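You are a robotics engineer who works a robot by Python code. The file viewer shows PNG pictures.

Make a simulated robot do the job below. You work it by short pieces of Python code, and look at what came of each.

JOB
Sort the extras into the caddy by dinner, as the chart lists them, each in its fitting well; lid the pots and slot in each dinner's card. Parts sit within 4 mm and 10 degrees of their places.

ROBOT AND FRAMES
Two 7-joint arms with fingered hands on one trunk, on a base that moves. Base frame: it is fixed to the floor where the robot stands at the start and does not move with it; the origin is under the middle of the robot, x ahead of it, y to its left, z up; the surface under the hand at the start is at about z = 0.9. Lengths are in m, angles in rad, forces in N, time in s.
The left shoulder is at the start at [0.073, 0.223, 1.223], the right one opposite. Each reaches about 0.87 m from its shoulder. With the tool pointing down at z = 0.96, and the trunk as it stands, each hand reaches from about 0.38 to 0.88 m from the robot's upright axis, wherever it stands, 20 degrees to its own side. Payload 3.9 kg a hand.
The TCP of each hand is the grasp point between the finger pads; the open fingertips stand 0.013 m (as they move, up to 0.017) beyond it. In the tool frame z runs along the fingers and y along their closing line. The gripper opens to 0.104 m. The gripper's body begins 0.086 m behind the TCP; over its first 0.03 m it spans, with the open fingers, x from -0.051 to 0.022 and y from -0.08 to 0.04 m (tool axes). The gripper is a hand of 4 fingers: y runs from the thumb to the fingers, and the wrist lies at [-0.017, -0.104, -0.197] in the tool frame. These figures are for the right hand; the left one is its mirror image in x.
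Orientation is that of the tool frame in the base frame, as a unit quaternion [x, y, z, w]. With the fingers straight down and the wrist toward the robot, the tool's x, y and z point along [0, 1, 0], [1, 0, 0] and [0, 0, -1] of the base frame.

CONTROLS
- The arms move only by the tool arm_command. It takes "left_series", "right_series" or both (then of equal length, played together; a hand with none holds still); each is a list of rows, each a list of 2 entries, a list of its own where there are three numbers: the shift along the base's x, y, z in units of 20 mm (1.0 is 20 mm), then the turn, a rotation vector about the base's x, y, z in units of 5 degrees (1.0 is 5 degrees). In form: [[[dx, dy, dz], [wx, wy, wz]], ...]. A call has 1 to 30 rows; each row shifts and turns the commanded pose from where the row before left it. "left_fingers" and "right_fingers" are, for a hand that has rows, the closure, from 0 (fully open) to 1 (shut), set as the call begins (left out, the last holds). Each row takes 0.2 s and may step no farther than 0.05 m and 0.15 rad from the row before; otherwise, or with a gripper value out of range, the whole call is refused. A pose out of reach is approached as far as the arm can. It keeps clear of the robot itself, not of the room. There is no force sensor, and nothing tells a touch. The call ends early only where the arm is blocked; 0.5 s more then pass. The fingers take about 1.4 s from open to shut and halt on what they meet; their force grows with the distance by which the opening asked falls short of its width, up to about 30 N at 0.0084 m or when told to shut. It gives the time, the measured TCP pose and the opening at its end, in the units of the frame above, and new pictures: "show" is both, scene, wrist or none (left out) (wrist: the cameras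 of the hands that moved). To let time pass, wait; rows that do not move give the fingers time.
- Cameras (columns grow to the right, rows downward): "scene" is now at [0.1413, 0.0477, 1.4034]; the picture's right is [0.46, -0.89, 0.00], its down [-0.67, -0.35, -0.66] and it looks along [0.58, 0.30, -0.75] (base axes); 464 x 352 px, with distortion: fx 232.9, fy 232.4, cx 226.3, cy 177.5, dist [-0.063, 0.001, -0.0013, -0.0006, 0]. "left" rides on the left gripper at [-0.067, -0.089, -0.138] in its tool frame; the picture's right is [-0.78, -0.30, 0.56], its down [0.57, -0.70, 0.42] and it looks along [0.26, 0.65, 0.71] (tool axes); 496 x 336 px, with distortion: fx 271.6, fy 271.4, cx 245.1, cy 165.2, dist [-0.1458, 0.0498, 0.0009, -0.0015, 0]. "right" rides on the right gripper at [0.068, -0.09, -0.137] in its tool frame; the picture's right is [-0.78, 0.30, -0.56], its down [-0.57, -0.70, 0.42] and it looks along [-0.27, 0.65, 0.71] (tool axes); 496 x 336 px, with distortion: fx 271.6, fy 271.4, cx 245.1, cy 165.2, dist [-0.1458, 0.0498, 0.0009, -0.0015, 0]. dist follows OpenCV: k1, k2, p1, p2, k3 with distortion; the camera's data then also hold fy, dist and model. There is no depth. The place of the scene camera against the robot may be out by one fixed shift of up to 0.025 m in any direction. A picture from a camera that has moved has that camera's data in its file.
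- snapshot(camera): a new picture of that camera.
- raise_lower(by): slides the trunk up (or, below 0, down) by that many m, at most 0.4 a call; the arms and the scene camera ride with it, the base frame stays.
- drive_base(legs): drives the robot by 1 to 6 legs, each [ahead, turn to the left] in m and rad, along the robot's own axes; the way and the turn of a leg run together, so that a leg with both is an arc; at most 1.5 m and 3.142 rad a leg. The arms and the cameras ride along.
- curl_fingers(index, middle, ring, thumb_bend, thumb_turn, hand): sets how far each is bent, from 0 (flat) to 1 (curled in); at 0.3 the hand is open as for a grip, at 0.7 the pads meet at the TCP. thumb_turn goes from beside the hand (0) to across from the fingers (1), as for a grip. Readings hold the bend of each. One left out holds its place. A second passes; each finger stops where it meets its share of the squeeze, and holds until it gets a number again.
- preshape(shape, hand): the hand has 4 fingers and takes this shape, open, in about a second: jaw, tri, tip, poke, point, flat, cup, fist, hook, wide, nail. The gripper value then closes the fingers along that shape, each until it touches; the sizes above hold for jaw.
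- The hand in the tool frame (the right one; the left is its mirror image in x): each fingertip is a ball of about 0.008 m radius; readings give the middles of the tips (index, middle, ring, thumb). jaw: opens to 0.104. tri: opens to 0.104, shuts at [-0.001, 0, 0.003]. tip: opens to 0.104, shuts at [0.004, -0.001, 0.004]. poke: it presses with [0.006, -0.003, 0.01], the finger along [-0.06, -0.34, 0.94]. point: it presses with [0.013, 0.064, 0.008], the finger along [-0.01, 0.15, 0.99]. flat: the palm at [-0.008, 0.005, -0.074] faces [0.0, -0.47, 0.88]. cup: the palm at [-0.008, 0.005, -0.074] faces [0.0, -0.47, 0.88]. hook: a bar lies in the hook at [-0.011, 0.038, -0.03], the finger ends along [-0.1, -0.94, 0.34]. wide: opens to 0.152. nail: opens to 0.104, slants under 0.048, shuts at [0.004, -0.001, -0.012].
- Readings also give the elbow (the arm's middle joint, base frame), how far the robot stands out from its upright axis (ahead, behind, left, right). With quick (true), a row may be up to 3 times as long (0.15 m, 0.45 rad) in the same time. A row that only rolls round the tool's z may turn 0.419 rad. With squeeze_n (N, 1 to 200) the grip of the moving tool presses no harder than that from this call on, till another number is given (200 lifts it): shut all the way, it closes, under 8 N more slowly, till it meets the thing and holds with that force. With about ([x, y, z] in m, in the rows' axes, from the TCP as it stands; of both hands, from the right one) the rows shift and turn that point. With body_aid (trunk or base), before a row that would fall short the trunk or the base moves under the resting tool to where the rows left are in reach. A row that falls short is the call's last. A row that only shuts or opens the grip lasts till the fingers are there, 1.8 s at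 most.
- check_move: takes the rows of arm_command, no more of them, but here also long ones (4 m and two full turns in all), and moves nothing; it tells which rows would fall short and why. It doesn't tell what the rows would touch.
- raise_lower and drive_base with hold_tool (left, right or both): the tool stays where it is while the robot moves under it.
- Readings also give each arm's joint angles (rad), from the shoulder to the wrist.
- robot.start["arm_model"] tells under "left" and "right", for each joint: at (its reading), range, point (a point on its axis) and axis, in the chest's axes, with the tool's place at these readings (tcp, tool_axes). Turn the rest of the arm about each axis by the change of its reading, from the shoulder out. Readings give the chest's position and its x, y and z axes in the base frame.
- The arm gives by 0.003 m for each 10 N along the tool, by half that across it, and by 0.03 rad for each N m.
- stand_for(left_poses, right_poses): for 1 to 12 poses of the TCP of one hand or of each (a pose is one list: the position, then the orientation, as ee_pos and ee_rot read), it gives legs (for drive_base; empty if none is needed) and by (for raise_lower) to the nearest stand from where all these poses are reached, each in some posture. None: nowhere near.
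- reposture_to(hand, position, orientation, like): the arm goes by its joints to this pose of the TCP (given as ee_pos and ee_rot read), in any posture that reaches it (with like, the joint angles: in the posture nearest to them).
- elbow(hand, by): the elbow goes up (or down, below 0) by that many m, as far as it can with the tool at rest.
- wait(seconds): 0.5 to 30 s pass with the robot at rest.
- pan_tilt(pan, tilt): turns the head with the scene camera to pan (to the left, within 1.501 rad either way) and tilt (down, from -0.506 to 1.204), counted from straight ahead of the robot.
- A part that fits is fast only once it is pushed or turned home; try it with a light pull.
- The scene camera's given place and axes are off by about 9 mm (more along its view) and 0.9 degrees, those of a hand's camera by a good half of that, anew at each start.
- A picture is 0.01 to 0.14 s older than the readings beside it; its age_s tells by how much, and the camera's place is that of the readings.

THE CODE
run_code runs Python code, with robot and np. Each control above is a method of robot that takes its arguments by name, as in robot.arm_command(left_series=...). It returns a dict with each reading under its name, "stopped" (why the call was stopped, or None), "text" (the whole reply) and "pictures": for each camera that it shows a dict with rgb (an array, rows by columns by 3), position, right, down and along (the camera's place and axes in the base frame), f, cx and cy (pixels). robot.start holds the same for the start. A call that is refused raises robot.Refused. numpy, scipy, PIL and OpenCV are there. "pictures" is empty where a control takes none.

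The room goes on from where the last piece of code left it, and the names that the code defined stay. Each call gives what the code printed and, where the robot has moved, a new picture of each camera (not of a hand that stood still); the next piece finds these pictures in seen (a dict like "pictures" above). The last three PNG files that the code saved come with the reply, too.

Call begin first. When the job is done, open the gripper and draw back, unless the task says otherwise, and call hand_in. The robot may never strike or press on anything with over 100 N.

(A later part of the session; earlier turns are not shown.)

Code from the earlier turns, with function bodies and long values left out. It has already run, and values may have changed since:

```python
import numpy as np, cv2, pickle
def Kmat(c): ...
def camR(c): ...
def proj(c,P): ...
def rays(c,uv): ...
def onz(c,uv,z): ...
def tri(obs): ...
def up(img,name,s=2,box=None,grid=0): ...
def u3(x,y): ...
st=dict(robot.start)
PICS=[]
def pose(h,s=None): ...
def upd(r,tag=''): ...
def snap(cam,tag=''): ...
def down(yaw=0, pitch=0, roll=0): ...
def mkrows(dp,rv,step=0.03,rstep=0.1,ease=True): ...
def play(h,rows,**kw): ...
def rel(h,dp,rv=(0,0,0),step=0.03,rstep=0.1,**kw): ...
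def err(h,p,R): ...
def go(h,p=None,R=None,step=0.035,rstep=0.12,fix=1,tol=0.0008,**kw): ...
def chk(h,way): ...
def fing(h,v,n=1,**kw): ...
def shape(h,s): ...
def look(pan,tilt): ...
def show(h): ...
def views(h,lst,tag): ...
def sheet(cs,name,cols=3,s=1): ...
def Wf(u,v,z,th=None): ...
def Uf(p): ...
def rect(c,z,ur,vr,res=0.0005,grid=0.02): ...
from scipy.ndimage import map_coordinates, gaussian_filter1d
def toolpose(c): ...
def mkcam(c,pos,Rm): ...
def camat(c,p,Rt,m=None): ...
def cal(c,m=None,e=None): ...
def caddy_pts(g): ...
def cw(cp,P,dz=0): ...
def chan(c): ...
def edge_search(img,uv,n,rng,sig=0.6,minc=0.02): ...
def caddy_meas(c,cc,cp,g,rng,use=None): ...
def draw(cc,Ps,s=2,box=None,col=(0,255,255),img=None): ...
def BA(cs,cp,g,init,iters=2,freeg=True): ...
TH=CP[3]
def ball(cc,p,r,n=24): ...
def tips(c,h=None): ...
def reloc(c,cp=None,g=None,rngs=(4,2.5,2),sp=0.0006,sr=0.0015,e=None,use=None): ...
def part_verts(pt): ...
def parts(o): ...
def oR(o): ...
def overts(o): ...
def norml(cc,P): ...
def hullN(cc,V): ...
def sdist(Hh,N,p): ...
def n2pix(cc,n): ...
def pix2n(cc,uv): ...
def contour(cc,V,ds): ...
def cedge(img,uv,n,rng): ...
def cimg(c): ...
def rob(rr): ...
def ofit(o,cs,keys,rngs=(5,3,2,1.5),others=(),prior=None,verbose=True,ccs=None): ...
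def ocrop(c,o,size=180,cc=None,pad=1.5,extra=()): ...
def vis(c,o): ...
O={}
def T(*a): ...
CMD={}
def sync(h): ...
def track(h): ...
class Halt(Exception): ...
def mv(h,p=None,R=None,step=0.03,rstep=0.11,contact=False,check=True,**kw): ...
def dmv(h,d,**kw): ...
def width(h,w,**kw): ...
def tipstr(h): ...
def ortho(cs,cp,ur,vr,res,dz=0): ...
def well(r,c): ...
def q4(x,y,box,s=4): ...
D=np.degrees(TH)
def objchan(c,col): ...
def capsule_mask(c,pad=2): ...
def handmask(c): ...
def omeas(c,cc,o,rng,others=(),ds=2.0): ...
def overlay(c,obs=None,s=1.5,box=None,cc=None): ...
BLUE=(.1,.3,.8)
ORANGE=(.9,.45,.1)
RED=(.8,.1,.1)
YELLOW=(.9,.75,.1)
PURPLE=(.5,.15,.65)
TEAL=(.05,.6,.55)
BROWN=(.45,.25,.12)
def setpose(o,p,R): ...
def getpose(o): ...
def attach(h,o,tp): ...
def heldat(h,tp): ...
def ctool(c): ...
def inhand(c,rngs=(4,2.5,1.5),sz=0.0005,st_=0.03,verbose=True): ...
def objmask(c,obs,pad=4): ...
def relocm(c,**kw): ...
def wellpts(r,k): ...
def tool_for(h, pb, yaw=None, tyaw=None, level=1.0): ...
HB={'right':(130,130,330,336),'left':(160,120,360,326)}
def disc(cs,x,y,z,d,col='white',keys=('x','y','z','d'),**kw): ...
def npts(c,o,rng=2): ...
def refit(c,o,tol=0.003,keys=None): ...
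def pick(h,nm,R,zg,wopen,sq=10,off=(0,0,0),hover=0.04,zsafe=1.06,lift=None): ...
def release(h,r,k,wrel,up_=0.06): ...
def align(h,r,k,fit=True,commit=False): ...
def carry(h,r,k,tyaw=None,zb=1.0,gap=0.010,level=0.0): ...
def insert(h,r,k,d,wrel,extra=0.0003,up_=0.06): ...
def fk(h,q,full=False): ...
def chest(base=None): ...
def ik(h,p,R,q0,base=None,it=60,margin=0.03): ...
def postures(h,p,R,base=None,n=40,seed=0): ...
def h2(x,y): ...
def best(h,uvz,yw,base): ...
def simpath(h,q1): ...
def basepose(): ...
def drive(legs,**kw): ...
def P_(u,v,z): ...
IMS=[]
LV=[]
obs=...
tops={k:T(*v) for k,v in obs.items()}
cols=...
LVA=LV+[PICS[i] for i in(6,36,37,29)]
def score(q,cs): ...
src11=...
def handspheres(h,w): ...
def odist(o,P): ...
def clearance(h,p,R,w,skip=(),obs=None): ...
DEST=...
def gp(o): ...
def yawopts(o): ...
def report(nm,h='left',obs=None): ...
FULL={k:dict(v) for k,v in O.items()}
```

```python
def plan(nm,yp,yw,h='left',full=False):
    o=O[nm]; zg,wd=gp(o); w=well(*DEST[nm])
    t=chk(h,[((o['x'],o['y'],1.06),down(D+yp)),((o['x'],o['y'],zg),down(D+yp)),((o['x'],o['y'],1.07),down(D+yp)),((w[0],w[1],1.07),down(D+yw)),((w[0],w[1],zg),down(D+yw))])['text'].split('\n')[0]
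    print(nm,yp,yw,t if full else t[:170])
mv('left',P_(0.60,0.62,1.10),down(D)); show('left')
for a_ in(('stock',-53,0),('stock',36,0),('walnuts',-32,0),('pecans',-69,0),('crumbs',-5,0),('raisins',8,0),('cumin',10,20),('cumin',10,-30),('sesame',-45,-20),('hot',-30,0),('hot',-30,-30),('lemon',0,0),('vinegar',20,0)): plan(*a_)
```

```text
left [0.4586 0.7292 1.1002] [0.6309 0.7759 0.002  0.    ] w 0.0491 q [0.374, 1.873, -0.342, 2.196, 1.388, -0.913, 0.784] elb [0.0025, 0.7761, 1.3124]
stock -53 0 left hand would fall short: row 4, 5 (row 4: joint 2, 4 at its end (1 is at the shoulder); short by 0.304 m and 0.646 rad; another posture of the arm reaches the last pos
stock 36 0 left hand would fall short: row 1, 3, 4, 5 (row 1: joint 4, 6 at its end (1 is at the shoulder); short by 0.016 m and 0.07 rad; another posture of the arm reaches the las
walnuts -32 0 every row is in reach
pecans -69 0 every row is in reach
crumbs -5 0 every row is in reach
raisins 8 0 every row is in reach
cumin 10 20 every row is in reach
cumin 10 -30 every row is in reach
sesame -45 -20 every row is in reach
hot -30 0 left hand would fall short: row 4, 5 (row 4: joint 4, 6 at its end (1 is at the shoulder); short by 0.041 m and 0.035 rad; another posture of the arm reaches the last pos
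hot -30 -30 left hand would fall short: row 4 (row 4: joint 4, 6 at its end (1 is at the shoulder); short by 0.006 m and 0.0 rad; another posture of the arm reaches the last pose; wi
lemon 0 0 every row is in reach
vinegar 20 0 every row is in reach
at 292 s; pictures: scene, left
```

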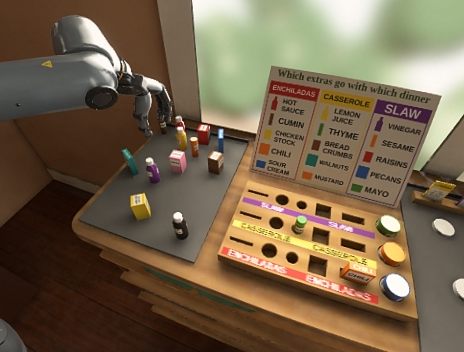

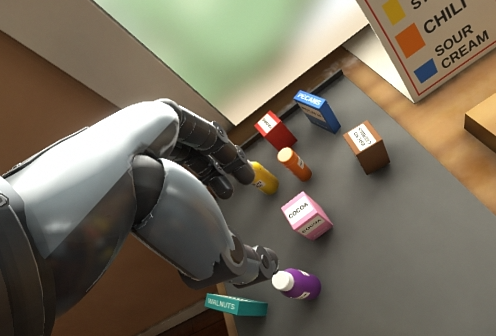

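```python
mv('right',P_(0.55,-0.20,1.14),down(D))
def boxyaw(nm,approx):
    o=O[nm]; per=np.degrees(o.get('sym',np.pi)); y=np.degrees(o['yaw']); return y+per*np.round((D+approx-y)/per)
try:
    pick('left','walnuts',down(boxyaw('walnuts',-32)),0.959,0.038,off=(-0.001,0,0),sq=8,zsafe=1.07)
    d=carry('left','cass','box',D,zb=1.005)
finally: sheet(IMS,'a.png',4)
show('left')
```

```text
walnuts x=430.8(0.1) y=854.1(0.1) yaw=158.9(0.4) n [85] med 0.37
 down [-1.1865  0.3391 -0.5   ]
walnuts x=430.9(0.2) y=854.0(0.1) yaw=159.7(0.8) n [54] med 0.22
 before close [ 1.5882  0.7872 51.1596]
 closed 0.0129 [[-8, 13, 4], [11, 12, 4], [30, -7, -55], [0, -16, 4]]
 inhand walnuts bottom [ 1.23   -1.1928 51.1722] grip [ 1.9692 -0.7563  4.0242] axis deg [0.9 0.5] xdir deg -174.4
 lifted 0.0115 [[-8, 13, 4], [11, 12, 4], [31, -5, -63], [0, -16, 4]] n 64
 reloc (41, array([-0.6, -0.2,  0.5])) well-bottom [  0.2   1.2 -10.8] tilt [-0.9  0.4] yaw-TH -180.2 fit shift [ 0. -1.  0.] turn [ 0.3 -0.  -0.1]
left [0.5085 0.2307 0.9963] [ 0.6702  0.7422  0.001  -0.001 ] w 0.0115 q [1.203, 0.339, -1.272, 1.901, 0.592, -1.669, 1.573] elb [0.3102, 0.5725, 1.1425]
at 311 s; pictures: scene, right, left, a.png
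```

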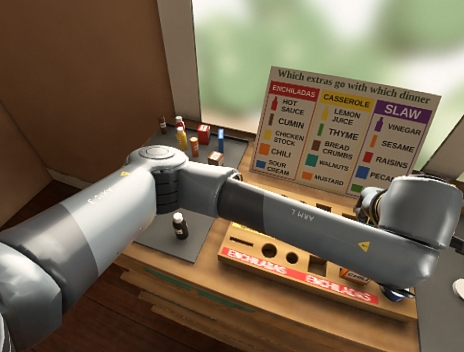

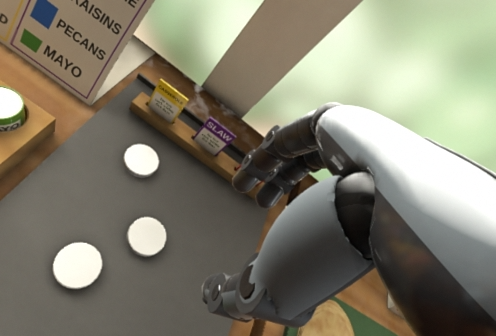

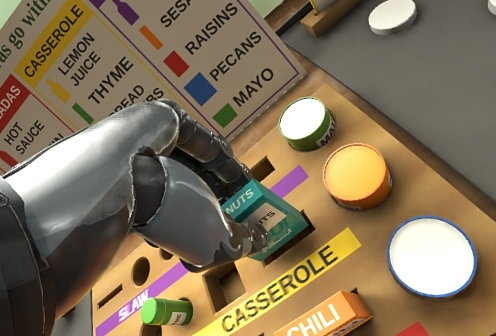

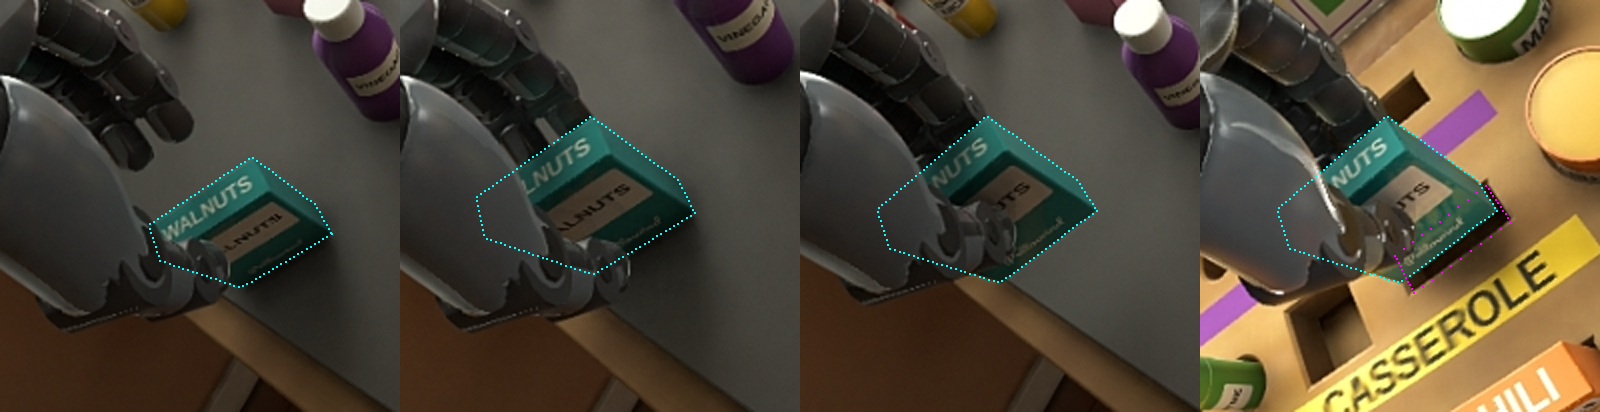

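```python
IMS=[]
try: insert('left','cass','box',d,0.030)
finally: sheet(IMS,'a.png',4)
try:
    pick('left','pecans',down(boxyaw('pecans',-69)),0.959,0.036,off=(-0.001,0,0),sq=8,zsafe=1.07)
    d=carry('left','slaw','box',D,zb=1.005)
finally: sheet(IMS,'b.png',4)
show('left')
```

```text
reloc (40, array([-0.3,  0.1,  1.3])) well-bottom [ 0.   0.3 -6.1] tilt [-0.8  0.6] yaw-TH -179.7 fit shift [-1.2 -0.9 -0. ] turn [-0.2 -1.4  0.2]
 reloc (36, array([-0.3, -0.7,  0.7])) well-bottom [-0.1  0.3  6.6] tilt [-0.9  0.6] yaw-TH -179.8 fit shift [-0.1  0.1 -0. ] turn [-0.3 -0.6  0. ]
 entered [ 0.2198  0.0857 -0.1444]
 reloc (30, array([-0.8, -0.3, -0. ])) well-bottom [ 0.6  0.5 25.1] tilt [-0.9  0.4] yaw-TH -179.7 
 seated [ 0.1198 -1.1143  0.3906] [0.5084 0.2333 0.9607]
pecans x=653.4(0.1) y=678.4(0.1) yaw=121.1(0.4) n [83] med 0.37
 down [0.4672 0.7011 0.    ]
pecans x=654.1(0.1) y=677.6(0.1) yaw=122.8(0.7) n [54] med 0.16
 before close [ 0.4387  1.1042 50.8723]
 closed 0.0113 [[-8, 13, 4], [12, 11, 5], [30, -7, -54], [0, -18, 2]]
 inhand pecans bottom [-0.5513 -1.8191 50.892 ] grip [ 0.8419 -1.4716  4.0389] axis deg [1.7 0.4] xdir deg -173.0
 lifted 0.0099 [[-8, 13, 4], [11, 11, 5], [30, -5, -65], [0, -16, 3]] n 68
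 reloc (50, array([-0.9,  0.2,  1.4])) well-bottom [ -0.6   0.3 -13.4] tilt [-1.6  0.3] yaw-TH -180.0 fit shift [ 0.6 -0.8  0. ] turn [0.3 0.4 0.3]
left [0.5828 0.2488 0.9972] [ 0.677  0.736  0.001 -0.001] w 0.0102 q [1.234, 0.323, -1.215, 1.67, 0.623, -1.52, 1.395] elb [0.3153, 0.5655, 1.1472]
at 338 s; pictures: scene, left, a.png, b.png
```

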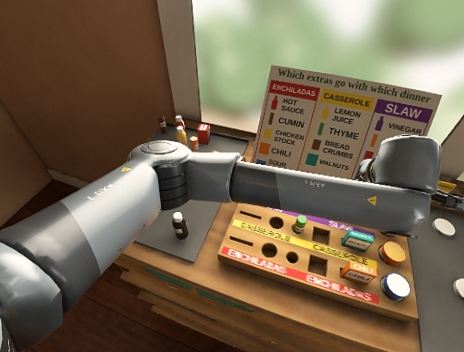

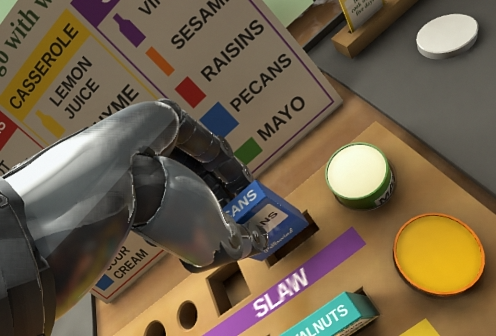

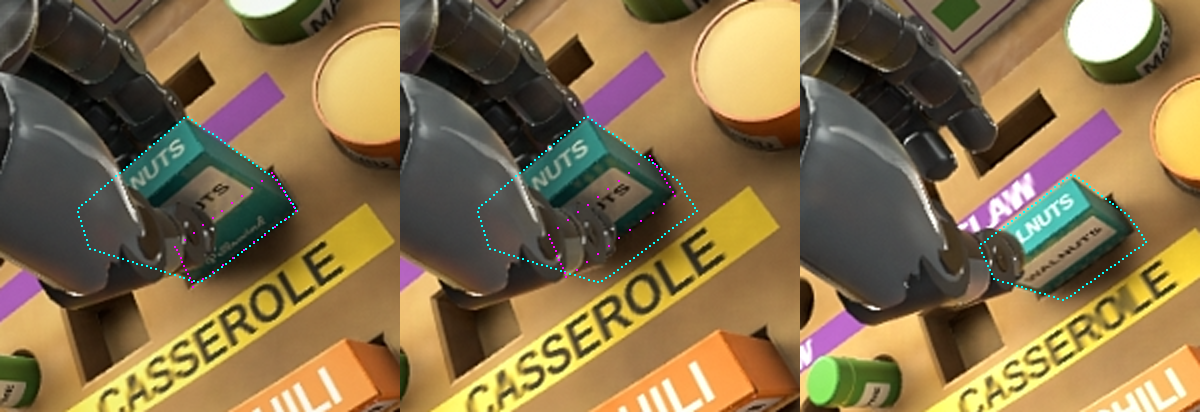

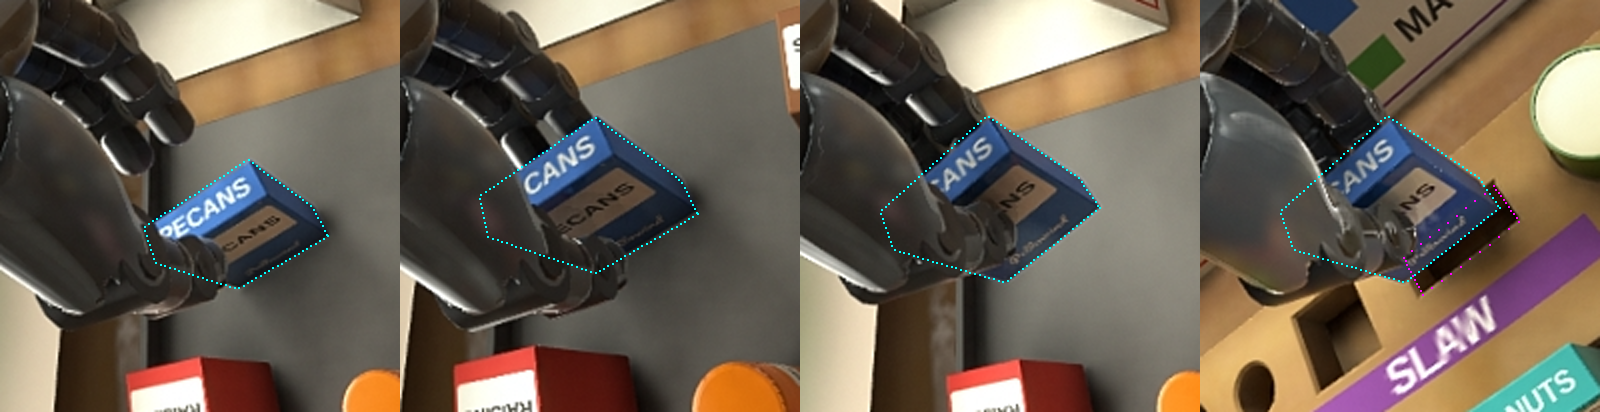

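```python
IMS=[]
try: insert('left','slaw','box',d,0.030)
finally: sheet(IMS,'a.png',4)
mv('left',np.r_[CMD['left'][0][:2],1.08]); mv('left',P_(0.62,0.5,1.08),down(D))
mv('left',P_(0.76,0.78,1.05),down(D+15,0)); a=snap('left')
mv('left',P_(0.785,0.77,1.04),down(D+25,-5)); b=snap('left'); show('left')
q=O['cumin']; ofit(q,[a,b,PICS[107],PICS[106]],['x','y'],(3,2,1.5),others=O.values())
sheet([ocrop(k,O[n],300) for n in('cumin','hot','lemon') for k in(a,b)],'b.png',6)
```

```text
reloc (42, array([-0.6,  0.1,  1.4])) well-bottom [ 0.1  0.  -6.2] tilt [-1.7  0.3] yaw-TH -180.0 fit shift [ 0.4 -0.6  0. ] turn [0.2 0.1 0.2]
 reloc (40, array([-0.7, -0.5,  1. ])) well-bottom [0.1 0.8 5.1] tilt [-1.6  0.2] yaw-TH -180.0 fit shift [ 0.7 -0.3  0. ] turn [0.1 0.3 0. ]
 entered [ 0.9764 -0.2594  0.2936]
 reloc (37, array([-0.6, -0.5,  1.7])) well-bottom [ 0.2  0.9 22.9] tilt [-1.5  0.2] yaw-TH -180.0 
 seated [ 0.5764 -0.8594  0.9286] [0.5808 0.2496 0.9609]
left [0.6109 0.9147 1.0406] [ 0.4468  0.8936 -0.038  -0.019 ] w 0.0282 q [1.054, 1.012, -0.714, 0.942, 0.995, -1.208, 0.522] elb [0.2135, 0.7342, 1.1923]
cumin x=626.3(0.1) y=903.2(0.1) n [49, 58, 47, 42] med 0.67
at 354 s; pictures: scene, left, a.png, b.png
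```

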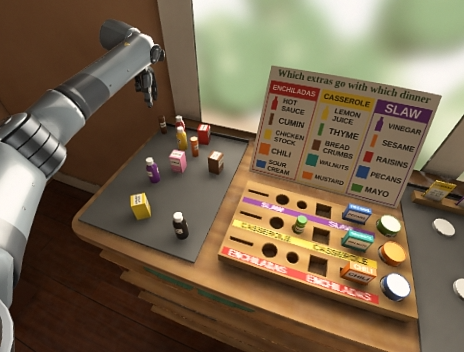

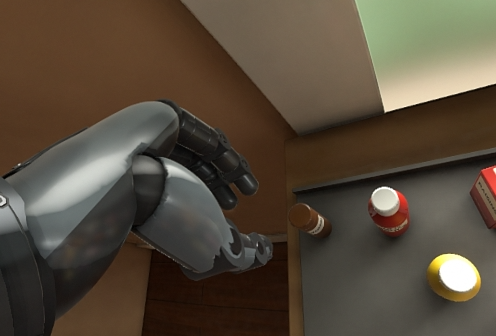

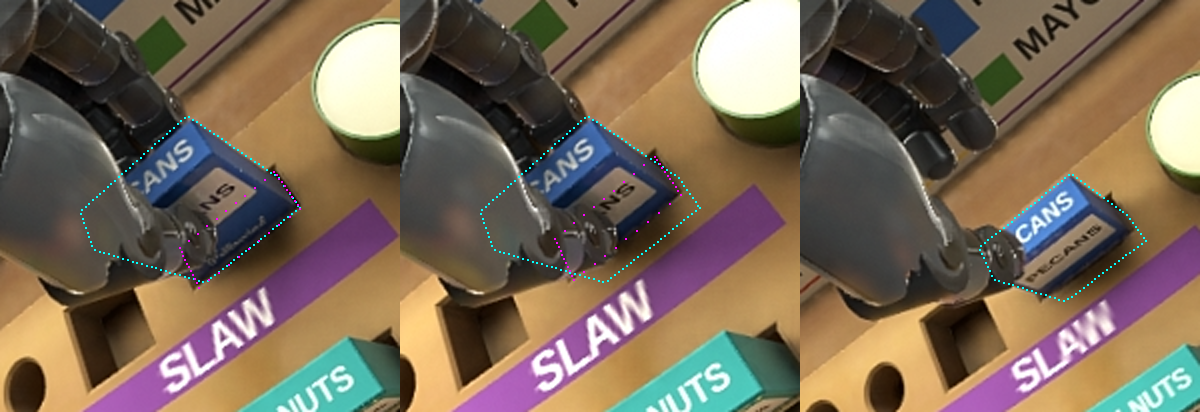

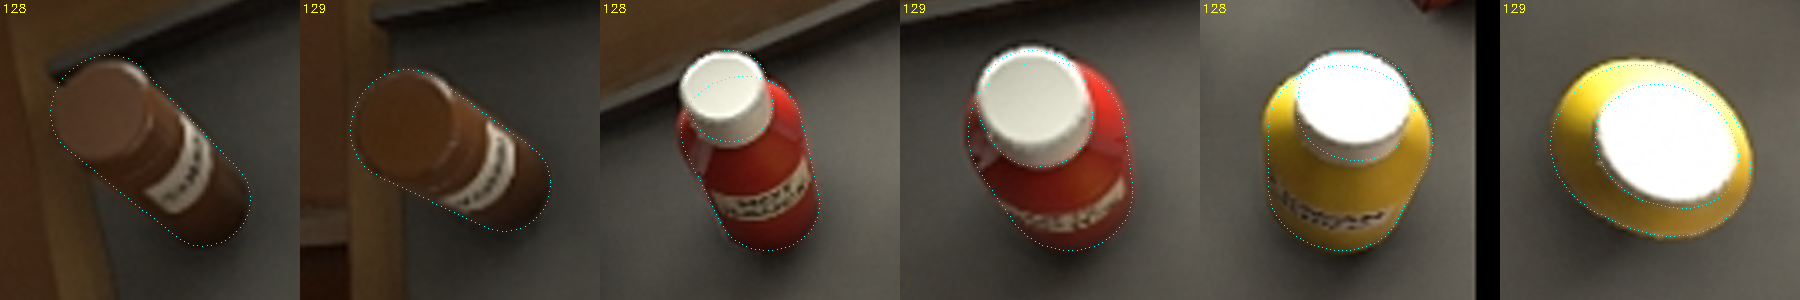

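```python
q.update(h=0.063); q2=dict(q,col=None); ofit(q2,[a,b,PICS[107],PICS[106]],['x','y','h','d'],(2,1.5),others=O.values()); q3=dict(q,col=(.6,.2,.1)); ofit(q3,[a,b,PICS[107],PICS[106]],['x','y','h','d'],(2,1.5),others=O.values())
q.update(x=(q2['x']+q3['x'])/2,y=(q2['y']+q3['y'])/2,d=0.021,h=0.0635,col=(.6,.2,.1))
plan('cumin',10,-35); plan('cumin',10,20)
try:
    pick('left','cumin',down(D+10),0.959,0.044,off=(-0.001,-0.001,0),sq=8,zsafe=1.05)
finally: sheet(IMS,'a.png',4)
```

```text
cumin x=626.2(0.1) y=903.1(0.1) h=63.1(0.4) d=21.5(0.2) n [61, 58, 51, 52] med 0.52
cumin x=626.4(0.1) y=903.5(0.1) h=60.9(0.6) d=21.6(0.2) n [46, 61, 48, 41] med 0.48
cumin 10 -35 every row is in reach
cumin 10 20 every row is in reach
cumin x=625.1(0.1) y=902.9(0.2) n [44] med 0.36
 down [-0.3846 -0.61    0.7   ]
cumin x=625.2(0.1) y=903.4(0.1) n [39] med 0.36
 before close [ 1.8781  1.0105 49.2469]
 closed 0.0132 [[-8, 16, 4], [12, 15, 4], [30, -8, -55], [0, -16, 3]]
 inhand cumin bottom [ 1.1657  0.0916 49.2559] grip [0.6994 0.475  4.0021] axis deg [-0.6  0.5] xdir deg -22.2
 lifted 0.0126 [[-8, 16, 4], [12, 15, 4], [30, -5, -64], [0, -15, 3]] n 26
at 364 s; pictures: scene, left, a.png
```

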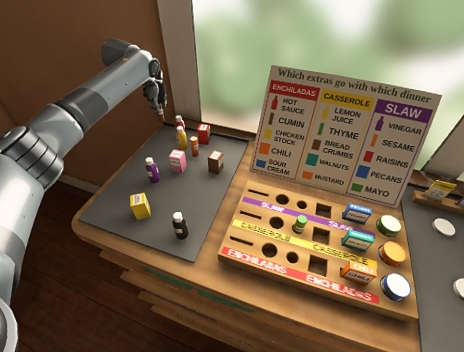

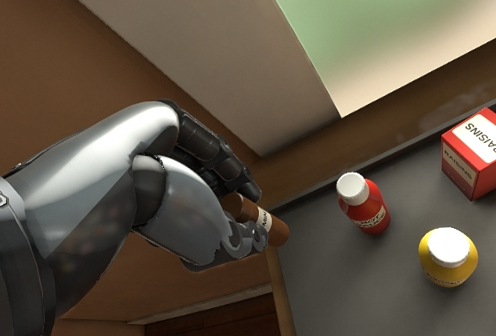

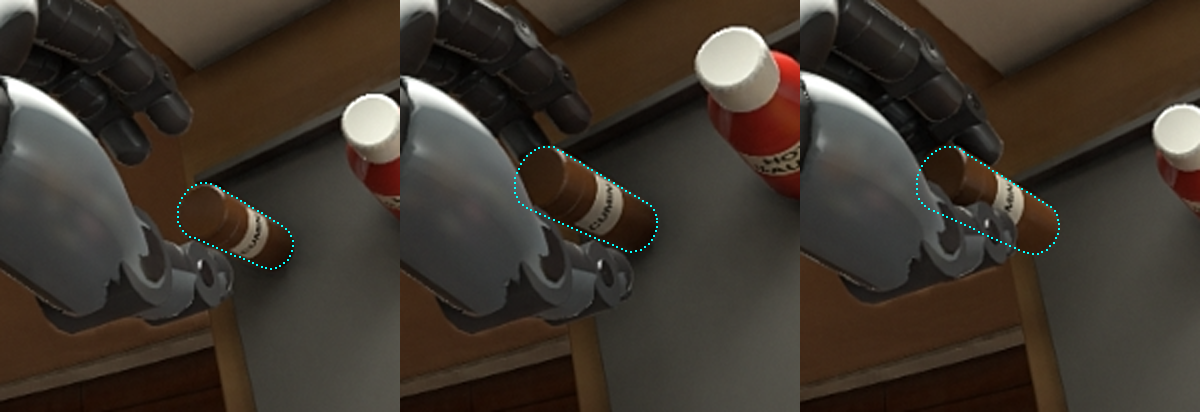

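```python
IMS=[]
mv('left',np.r_[CMD['left'][0][:2],1.06]); mv('left',P_(0.60,0.53,1.06),down(D)); c=snap('left'); inhand(c); IMS.append(overlay(c,[O['cumin']],2,HB['left']))
w=well('ench','jar'); print([(y,clearance('left',(w[0],w[1],0.962),down(D+y),0.034,['cumin'])) for y in(-45,-35,-20,0,20)])
try: d=carry('left','ench','jar',D-35,zb=1.005)
finally: sheet(IMS,'a.png',4)
show('left')
```

```text
inhand cumin bottom [ 0.2632  0.7181 49.255 ] grip [-0.0086  0.9464  3.9986] axis deg [-0.3  0.3] xdir deg -22.2
[(-45, (np.float64(0.018329197879270627), 'thyme')), (-35, (np.float64(0.015303608375219288), 'thyme')), (-20, (np.float64(0.008555550934543276), 'thyme')), (0, (np.float64(0.010253245750275397), 'thyme')), (20, (np.float64(0.00903041513761456), 'thyme'))]
 reloc (98, array([-0.4, -0.1,  0.8])) well-bottom [ -0.5  -0.1 -15.2] tilt [0.5 0.3] yaw-TH -57.2 fit shift [ 0.5 -0.  -0. ] turn [-0.   0.2  0. ]
left [0.4092 0.3415 0.9981] [0.8347 0.5508 0.     0.    ] w 0.0103 q [0.613, 0.67, -0.923, 2.461, 0.506, -1.581, 0.838] elb [0.1794, 0.6783, 1.0435]
at 372 s; pictures: scene, left, a.png
```

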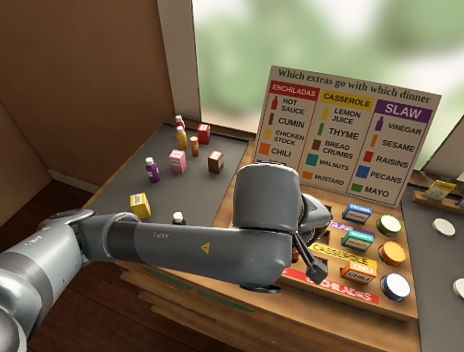

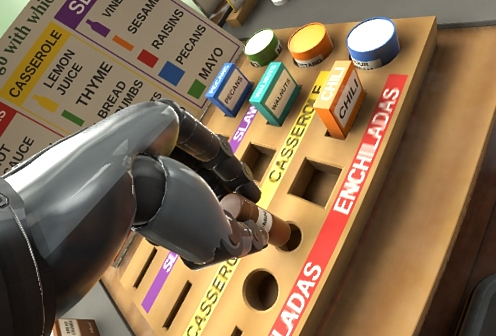

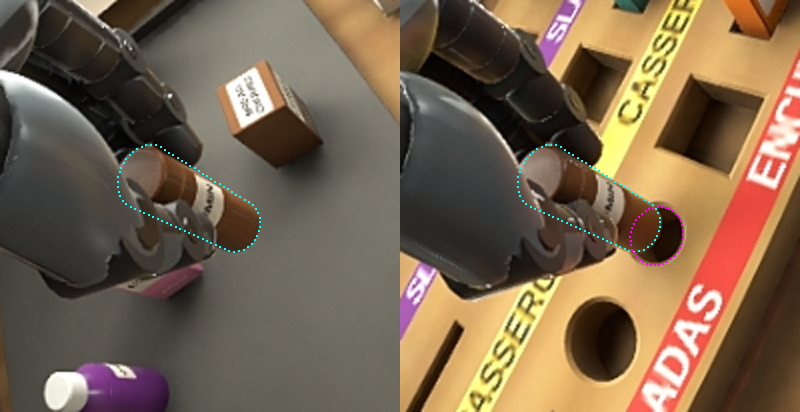

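```python
upd(robot.elbow(hand='left',by=0.07)); show('left'); print((pose('left')[0]-CMD['left'][0])*1e3)
IMS=[]
try:
    d,im,c=align('left','ench','jar'); IMS.append(im); insert('left','ench','jar',d,0.033)
finally: sheet(IMS,'a.png',4)
show('left')
```

```text
left [0.4088 0.3411 0.9979] [0.8347 0.5508 0.     0.    ] w 0.0103 q [0.827, 0.866, -1.08, 2.487, 0.611, -1.422, 1.028] elb [0.2001, 0.7142, 1.1108]
[ 0.8415 -0.0873 -0.3825]
 reloc (98, array([-0.4, -0. ,  0.8])) well-bottom [ -0.2   0.2 -15. ] tilt [0.5 0.3] yaw-TH -57.2 fit shift [ 0.5  0.1 -0. ] turn [-0.1  0.2  0. ]
 reloc (91, array([-0.5, -0.5,  0.2])) well-bottom [ 0.2 -0.7 -8.8] tilt [0.5 0.3] yaw-TH -57.2 fit shift [ 0.7 -0.3  0. ] turn [ 0.2  0.4 -0. ]
 reloc (79, array([-0.1, -0.4,  0.9])) well-bottom [0.5 0.4 3.1] tilt [0.5 0.3] yaw-TH -57.3 fit shift [ 1.2 -0.7 -0. ] turn [ 0.2  0.4 -0. ]
 entered [ 0.0708 -0.3245  0.2589]
 reloc (69, array([-1. , -0.3,  0.8])) well-bottom [ 0.2  0.4 20.4] tilt [0.5 0.3] yaw-TH -57.3 
 seated [1.1708 0.3755 0.9939] [0.4078 0.341  0.9614]
left [0.408  0.3398 1.0214] [ 0.8351  0.5501  0.     -0.001 ] w 0.0335 q [0.864, 0.864, -1.028, 2.508, 0.686, -1.466, 1.033] elb [0.208, 0.716, 1.1202]
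at 380 s; pictures: scene, left, a.png
```

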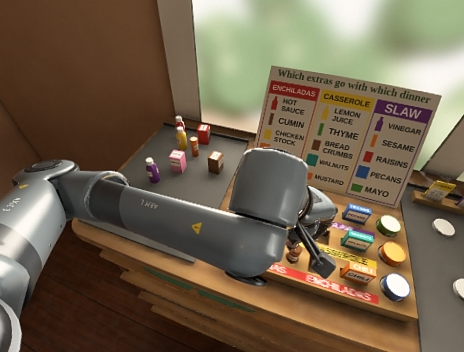

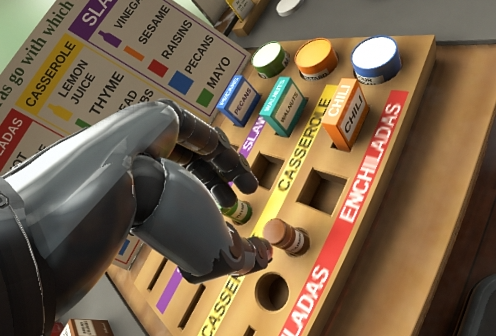

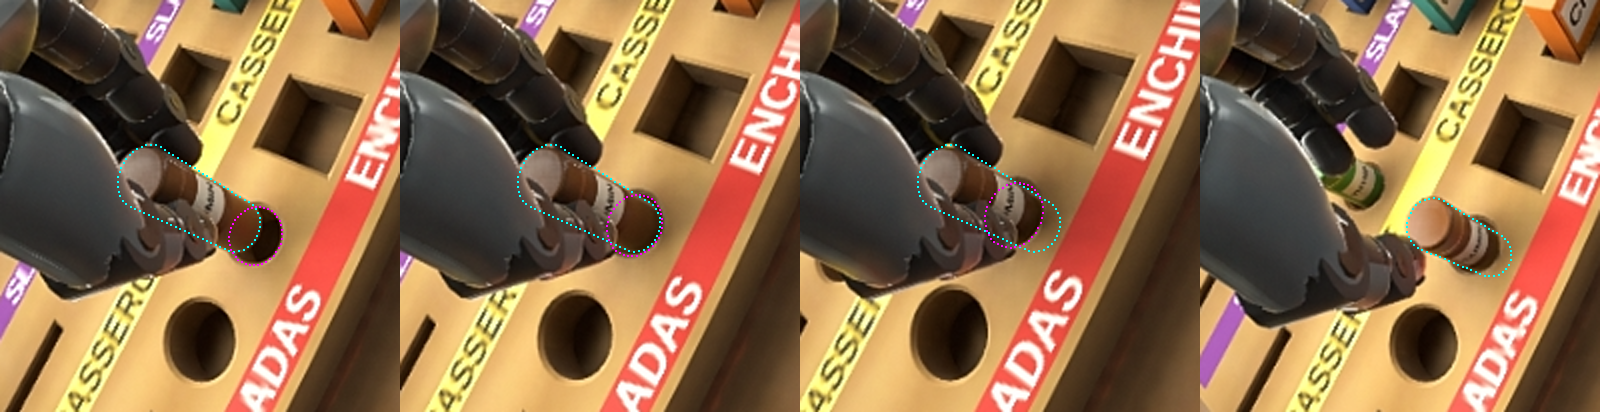

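```python
mv('left',P_(0.52,0.27,1.06),down(D-30)); mv('left',P_(0.56,0.45,1.08),down(D-15))
drive([[-0.08,0]]); show('left')
for a_ in(('stock',-53,0),('stock',36,0),('crumbs',-5,0),('vinegar',20,0),('hot',-30,0),('raisins',8,0)): plan(*a_)
for nm in('stock','crumbs','raisins','vinegar','sesame','hot','lemon'): report(nm)
```

```text
base u,v,head [-0.0205  0.2632  0.0135] None
left [0.3777 0.5403 1.0802] [0.7258 0.6879 0.001  0.    ] w 0.0335 q [0.578, 1.377, -0.457, 2.435, 1.072, -1.299, 0.881] elb [0.0015, 0.7717, 1.1945]
stock -53 0 every row is in reach
stock 36 0 every row is in reach
crumbs -5 0 every row is in reach
vinegar 20 0 every row is in reach
hot -30 0 left hand would fall short: row 1, 2, 3, 4 (row 1: the arm is stretched; short by 0.056 m and 0.035 rad; another posture of the arm reaches the last pose; with body_aid t
raisins 8 0 every row is in reach
stock [0.472 0.626] -53:60vin 36:42vin 126:75soy
crumbs [0.685 0.51 ] -95:36ses -5:41ses 85:22ses
raisins [0.8   0.598] -81:23hot 8:13ses 98:10hot
vinegar [0.585 0.661] -90:21coc -75:17coc -60:6coc -45:-1coc -30:3coc -15:0coc 0:9coc 15:21coc 30:30coc 45:38coc 60:46coc 75:46coc 90:37coc 105:28coc 120:18coc
sesame [0.725 0.597] -90:4lem -75:11lem -60:19lem -45:14rai -30:8rai -15:4rai 0:4rai 15:1lem 30:0lem 45:-6lem 60:-11lem 75:-9lem 90:-8lem 105:0lem 120:10lem
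hot [0.797 0.685] -90:11rai -75:11rai -60:12rai -45:20rai -30:31rai -15:22lem 0:13lem 15:6lem 30:2lem 45:4lem 60:11lem 75:19lem 90:22rai 105:19lem 120:15lem
lemon [0.744 0.651] -90:-9ses -75:2ses -60:-2rai -45:1rai -30:-1rai -15:2hot 0:1hot 15:-7hot 30:-5hot 45:-7hot 60:0hot 75:-2ses 90:3ses 105:11ses 120:8rai
at 385 s; pictures: scene, right, left
```

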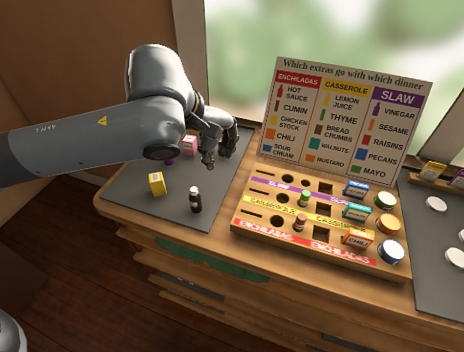

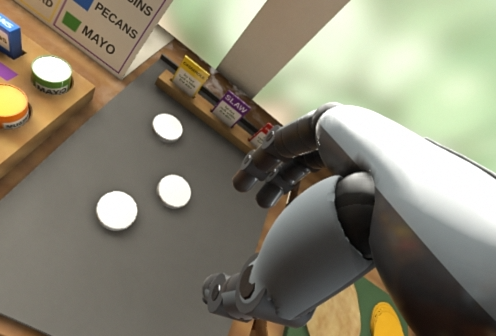

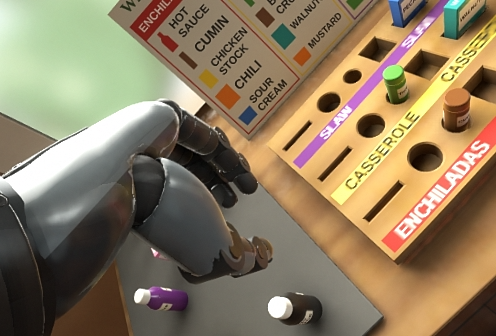

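```python
mv('left',P_(0.46,0.60,1.07),down(D-10,12)); a=snap('left')
mv('left',P_(0.46,0.68,1.05),down(D,0)); b=snap('left')
q=O['stock']; ofit(q,[k for k in(a,b,PICS[103]) if vis(k,q)>0.6],['x','y','h','lx','ly','yaw'],(3,2,1.5),others=O.values())
w=well('ench','carton'); print(clearance('left',(w[0],w[1],0.957),down(D),0.046,['stock']))
sheet([i for i in [ocrop(k,O[n],300) for n in('soy','stock') for k in(a,b)] if i is not None],'b.png',4)
try:
    pick('left','stock',down(boxyaw('stock',-53)),0.953,0.056,off=(-0.001,0,0),sq=8,zsafe=1.05)
    d=carry('left','ench','carton',D,zb=1.005)
finally: sheet(IMS,'a.png',4)
show('left')
```

```text
stock x=333.4(0.1) y=710.5(0.1) h=59.4(0.3) lx=34.0(0.2) ly=33.6(0.1) yaw=47.9(0.3) n [99, 94, 72] med 0.49
(np.float64(0.013277878025758994), 'cumin')
stock x=333.7(0.1) y=709.9(0.1) yaw=49.7(0.5) n [84] med 0.37
 down [ 1.3206 -0.2415 -1.1   ]
stock x=333.3(0.1) y=710.5(0.1) yaw=49.9(0.4) n [55] med 0.27
 before close [ 0.125  -1.2528 44.3353]
 closed 0.027 [[-9, 21, 4], [11, 22, 4], [31, -7, -58], [0, -25, 3]]
 inhand stock bottom [ 0.808  -2.412  44.3453] grip [ 0.7745 -1.8966  4.0072] axis deg [-0.   0.7] xdir deg 91.0
 lifted 0.0269 [[-9, 21, 4], [11, 22, 4], [30, -4, -65], [0, -25, 3]] n 53
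 reloc (74, array([-0.2, -0.8,  0.8])) well-bottom [  0.9   0.5 -12.1] tilt [-0.4  1.1] yaw-TH 90.1 fit shift [-1.6 -0.3  0. ] turn [-0.3 -1.4 -2.8]
left [0.4207 0.2884 0.9903] [ 0.6369  0.7709 -0.004   0.    ] w 0.0274 q [1.023, 0.492, -1.18, 2.058, 0.499, -1.733, 1.524] elb [0.1978, 0.6076, 1.1084]
at 405 s; pictures: scene, left, b.png, a.png
```

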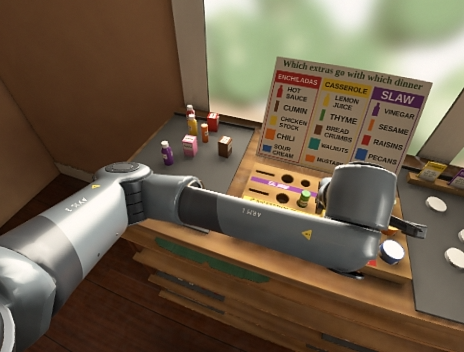

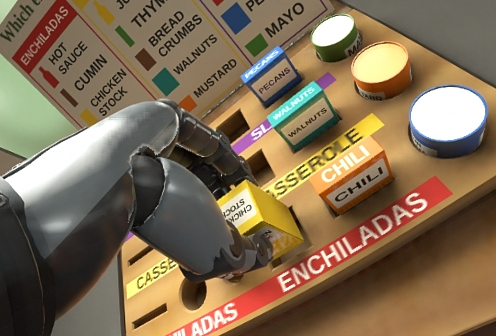

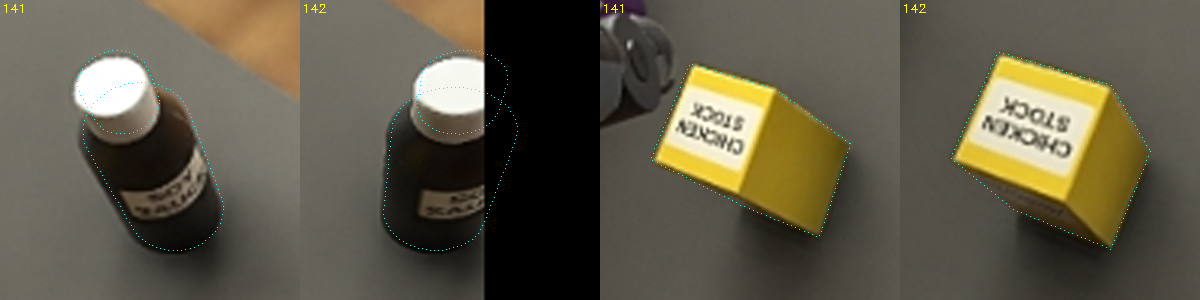

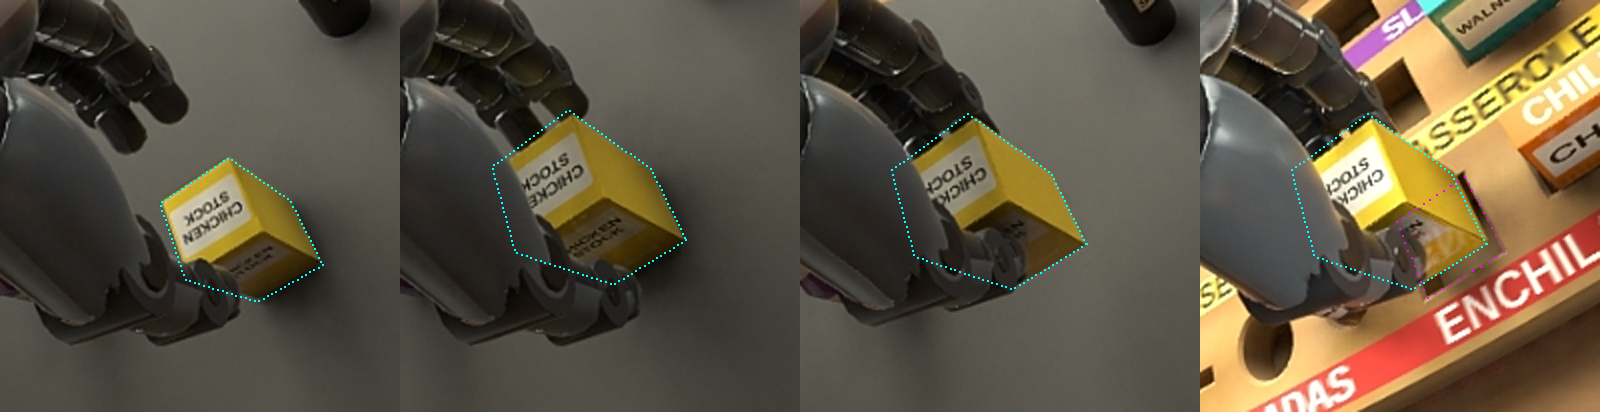

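```python
IMS=[]
try: insert('left','ench','carton',d,0.046)
finally: sheet(IMS,'a.png',4)
w=well('cass','carton'); print(clearance('left',(w[0],w[1],0.957),down(D),0.046,['crumbs']))
try:
    pick('left','crumbs',down(boxyaw('crumbs',-5)),0.953,0.056,off=(-0.001,0,0),sq=8,zsafe=1.05)
    d=carry('left','cass','carton',D,zb=1.005)
finally: sheet(IMS,'b.png',4)
show('left')
```

```text
reloc (69, array([-0.7,  0. ,  0.8])) well-bottom [ 0.3  0.7 -6.1] tilt [-0.4  1. ] yaw-TH 90.1 fit shift [-1.4 -0.3  0. ] turn [-0.5 -1.3 -3. ]
 reloc (66, array([-0.4, -0. ,  0.1])) well-bottom [0.  0.1 5.9] tilt [-0.3  1.1] yaw-TH 90.1 fit shift [-0.3  0.1  0. ] turn [-0.2 -0.4  0. ]
 entered [ 0.5827 -1.2831 -0.1716]
 reloc (53, array([-1.1, -0.1,  0.6])) well-bottom [-0.2  0.6 22.6] tilt [-0.5  0.8] yaw-TH 90.0 
 seated [-0.4173 -0.7831  1.4634] [0.423 0.289 0.954]
(np.float64(0.008249697051015005), 'stock')
crumbs x=565.5(0.1) y=639.3(0.1) yaw=7.2(0.5) n [84] med 0.46
 down [-0.0438 -0.5963 -0.1   ]
crumbs x=565.9(0.1) y=639.8(0.1) yaw=6.7(0.5) n [56] med 0.38
 before close [ 1.7799  0.4417 45.3392]
 closed 0.0291 [[-10, 21, 4], [11, 22, 2], [30, -7, -58], [0, -24, 4]]
 inhand crumbs bottom [ 1.6147 -0.4565 45.3547] grip [ 1.6472 -0.2089  4.016 ] axis deg [0.  0.3] xdir deg -0.0
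 lifted 0.0297 [[-10, 21, 4], [11, 22, 2], [30, -5, -64], [0, -24, 4]] n 48
 reloc (62, array([-0.4, -0.3,  0.5])) well-bottom [ -0.4   0.7 -12.3] tilt [-0.1  0.5] yaw-TH -0.4 fit shift [-0.2 -0.3  0. ] turn [ 0.  -0.  -0.7]
left [0.4942 0.3009 0.9918] [ 0.6331  0.7741  0.     -0.001 ] w 0.0297 q [1.086, 0.45, -1.133, 1.813, 0.541, -1.606, 1.401] elb [0.2129, 0.5914, 1.1179]
at 430 s; pictures: scene, left, a.png, b.png
```

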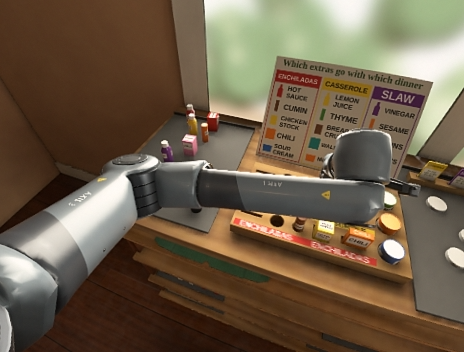

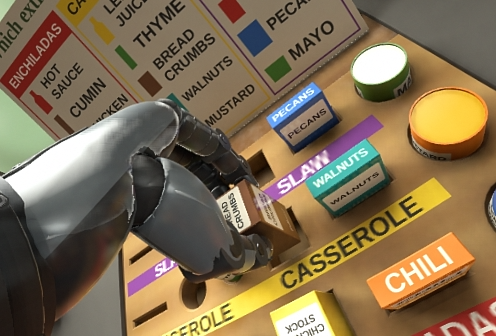

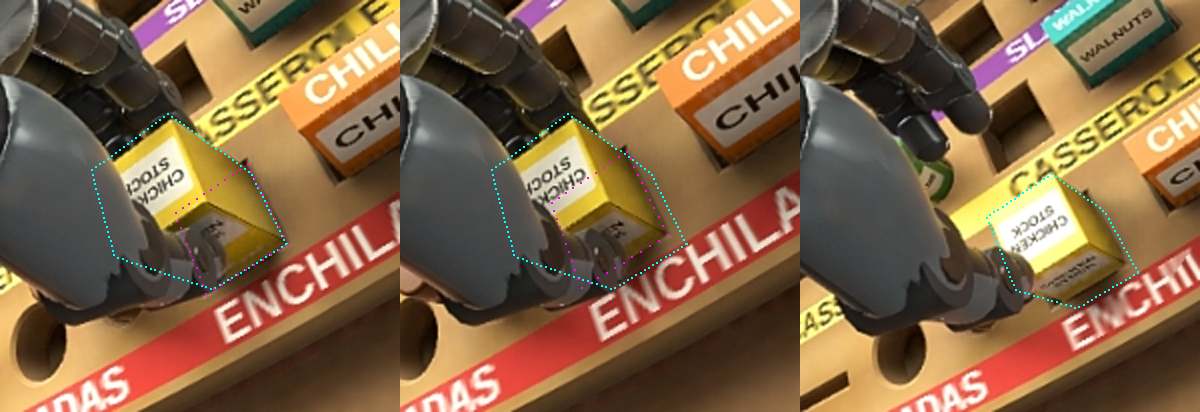

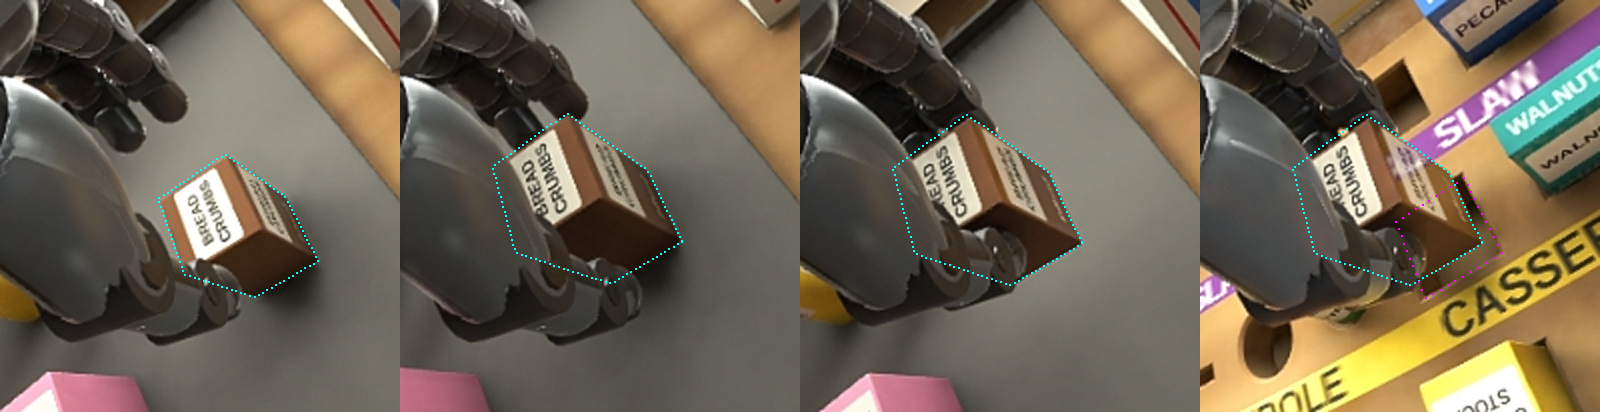

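```python
IMS=[]
try: insert('left','cass','carton',d,0.044)
finally: sheet(IMS,'a.png',4)
mv('left',np.r_[CMD['left'][0][:2],1.07]); mv('left',P_(0.58,0.50,1.08),down(D))
drive([[0.05,0]])
for a_ in(('raisins',8,0),('sesame',-55,-15),('hot',-30,-20),('hot',-30,0),('lemon',0,0),('vinegar',40,0)): plan(*a_)
```

```text
reloc (54, array([-1. , -0.1,  0.2])) well-bottom [ 0.6 -0.1 -5.5] tilt [-0.1  0.4] yaw-TH 0.0 fit shift [-0.2 -0.3  0. ] turn [ 0.1 -0.2 -0.5]
 reloc (51, array([-1.4, -0.9,  0.2])) well-bottom [ 0.2 -0.3  5.5] tilt [-0.1  0.4] yaw-TH 0.1 fit shift [ 0.1 -0.1 -0. ] turn [0.1 0.3 0. ]
 entered [ 0.886   0.0175 -0.2197]
 reloc (36, array([0.5, 0.1, 0.1])) well-bottom [ 0.3  0.1 24.6] tilt [-0.1  0.5] yaw-TH 0.1 
 seated [-0.714  -0.5825 -0.4847] [0.493  0.3025 0.9557]
base u,v,head [0.0324 0.2585 0.0135] None
raisins 8 0 every row is in reach
sesame -55 -15 every row is in reach
hot -30 -20 left hand would fall short: row 1, 2, 3 (row 1: the arm is stretched; short by 0.011 m and 0.017 rad; another posture of the arm reaches the last pose; with body_aid the 
hot -30 0 left hand would fall short: row 1, 2, 3 (row 1: the arm is stretched; short by 0.011 m and 0.017 rad; another posture of the arm reaches the last pose; with body_aid the 
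lemon 0 0 every row is in reach
vinegar 40 0 every row is in reach
at 444 s; pictures: scene, right, left, a.png
```

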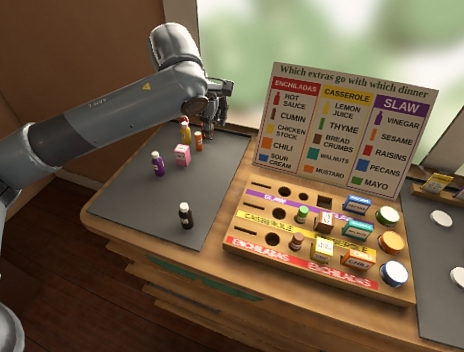

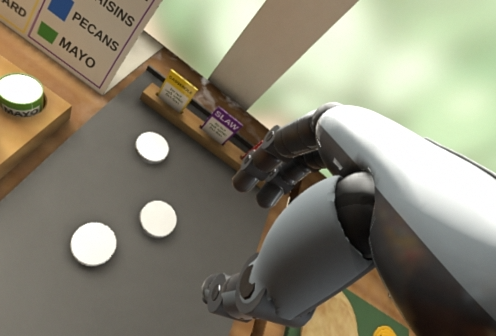

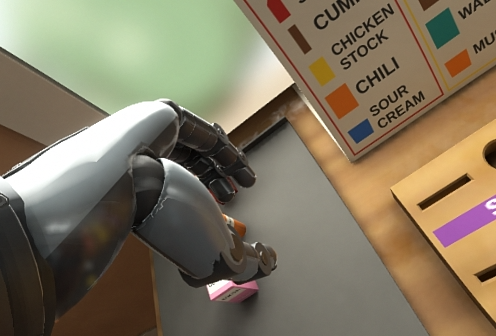

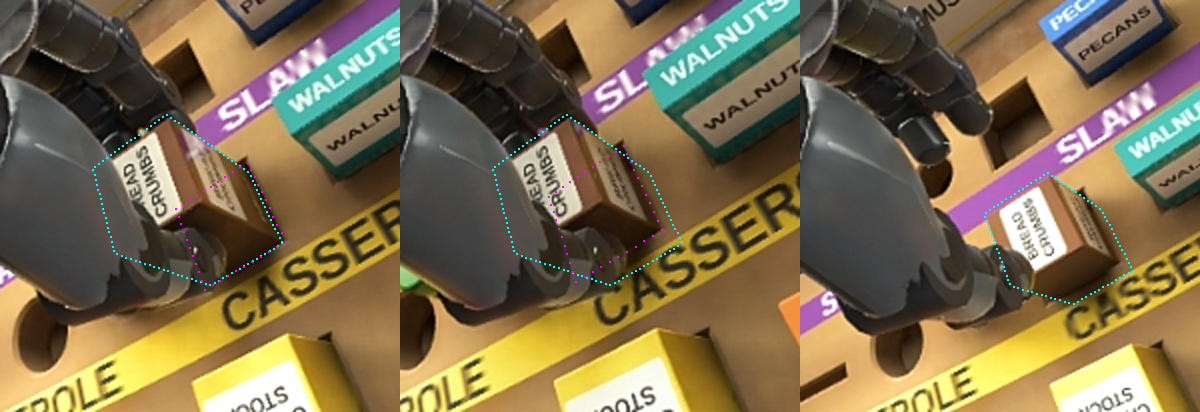

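```python
w=well('slaw','jar'); print([(y,round(clearance('left',(w[0],w[1],0.962),down(D+y),0.034,['sesame'])[0]*1e3)) for y in(-35,-20,0,20)])
q=O['sesame']; print(clearance('left',(q['x'],q['y'],0.959),down(D-58),0.042,['sesame']))
try:
    pick('left','sesame',down(D-58),0.959,0.042,off=(-0.001,-0.001,0),sq=8,zsafe=1.05)
    d=carry('left','slaw','jar',D-10,zb=1.005)
finally: sheet(IMS,'a.png',4)
show('left')
```

```text
[(-35, 29), (-20, 23), (0, 19), (20, 23)]
(np.float64(0.020339073430734437), 'lemon')
sesame x=585.5(0.2) y=732.8(0.1) n [62] med 0.60
 down [ 0.7942 -1.0837 -0.6   ]
sesame x=585.9(0.2) y=733.4(0.1) n [44] med 0.40
 before close [ 1.2423 -0.3193 49.4074]
 closed 0.0132 [[-8, 14, 4], [10, 13, 5], [30, -8, -53], [0, -18, 4]]
 inhand sesame bottom [ 2.7591  0.6706 49.3947] grip [2.5165 0.0465 3.9904] axis deg [-0.3 -0.8] xdir deg 46.1
 lifted 0.0129 [[-8, 14, 4], [11, 15, 4], [30, -5, -64], [0, -16, 3]] n 29
 reloc (76, array([-0.4,  0.5,  0.7])) well-bottom [  0.7   1.6 -14. ] tilt [ 0.3 -0.6] yaw-TH 35.9 fit shift [-0.4  0.1  0. ] turn [-0.3 -0.4  0. ]
left [0.5526 0.3665 0.9991] [ 0.697  0.717 -0.001  0.001] w 0.0127 q [0.981, 0.59, -1.007, 1.878, 0.585, -1.471, 1.119] elb [0.2327, 0.6448, 1.1108]
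at 460 s; pictures: scene, left, a.png
```

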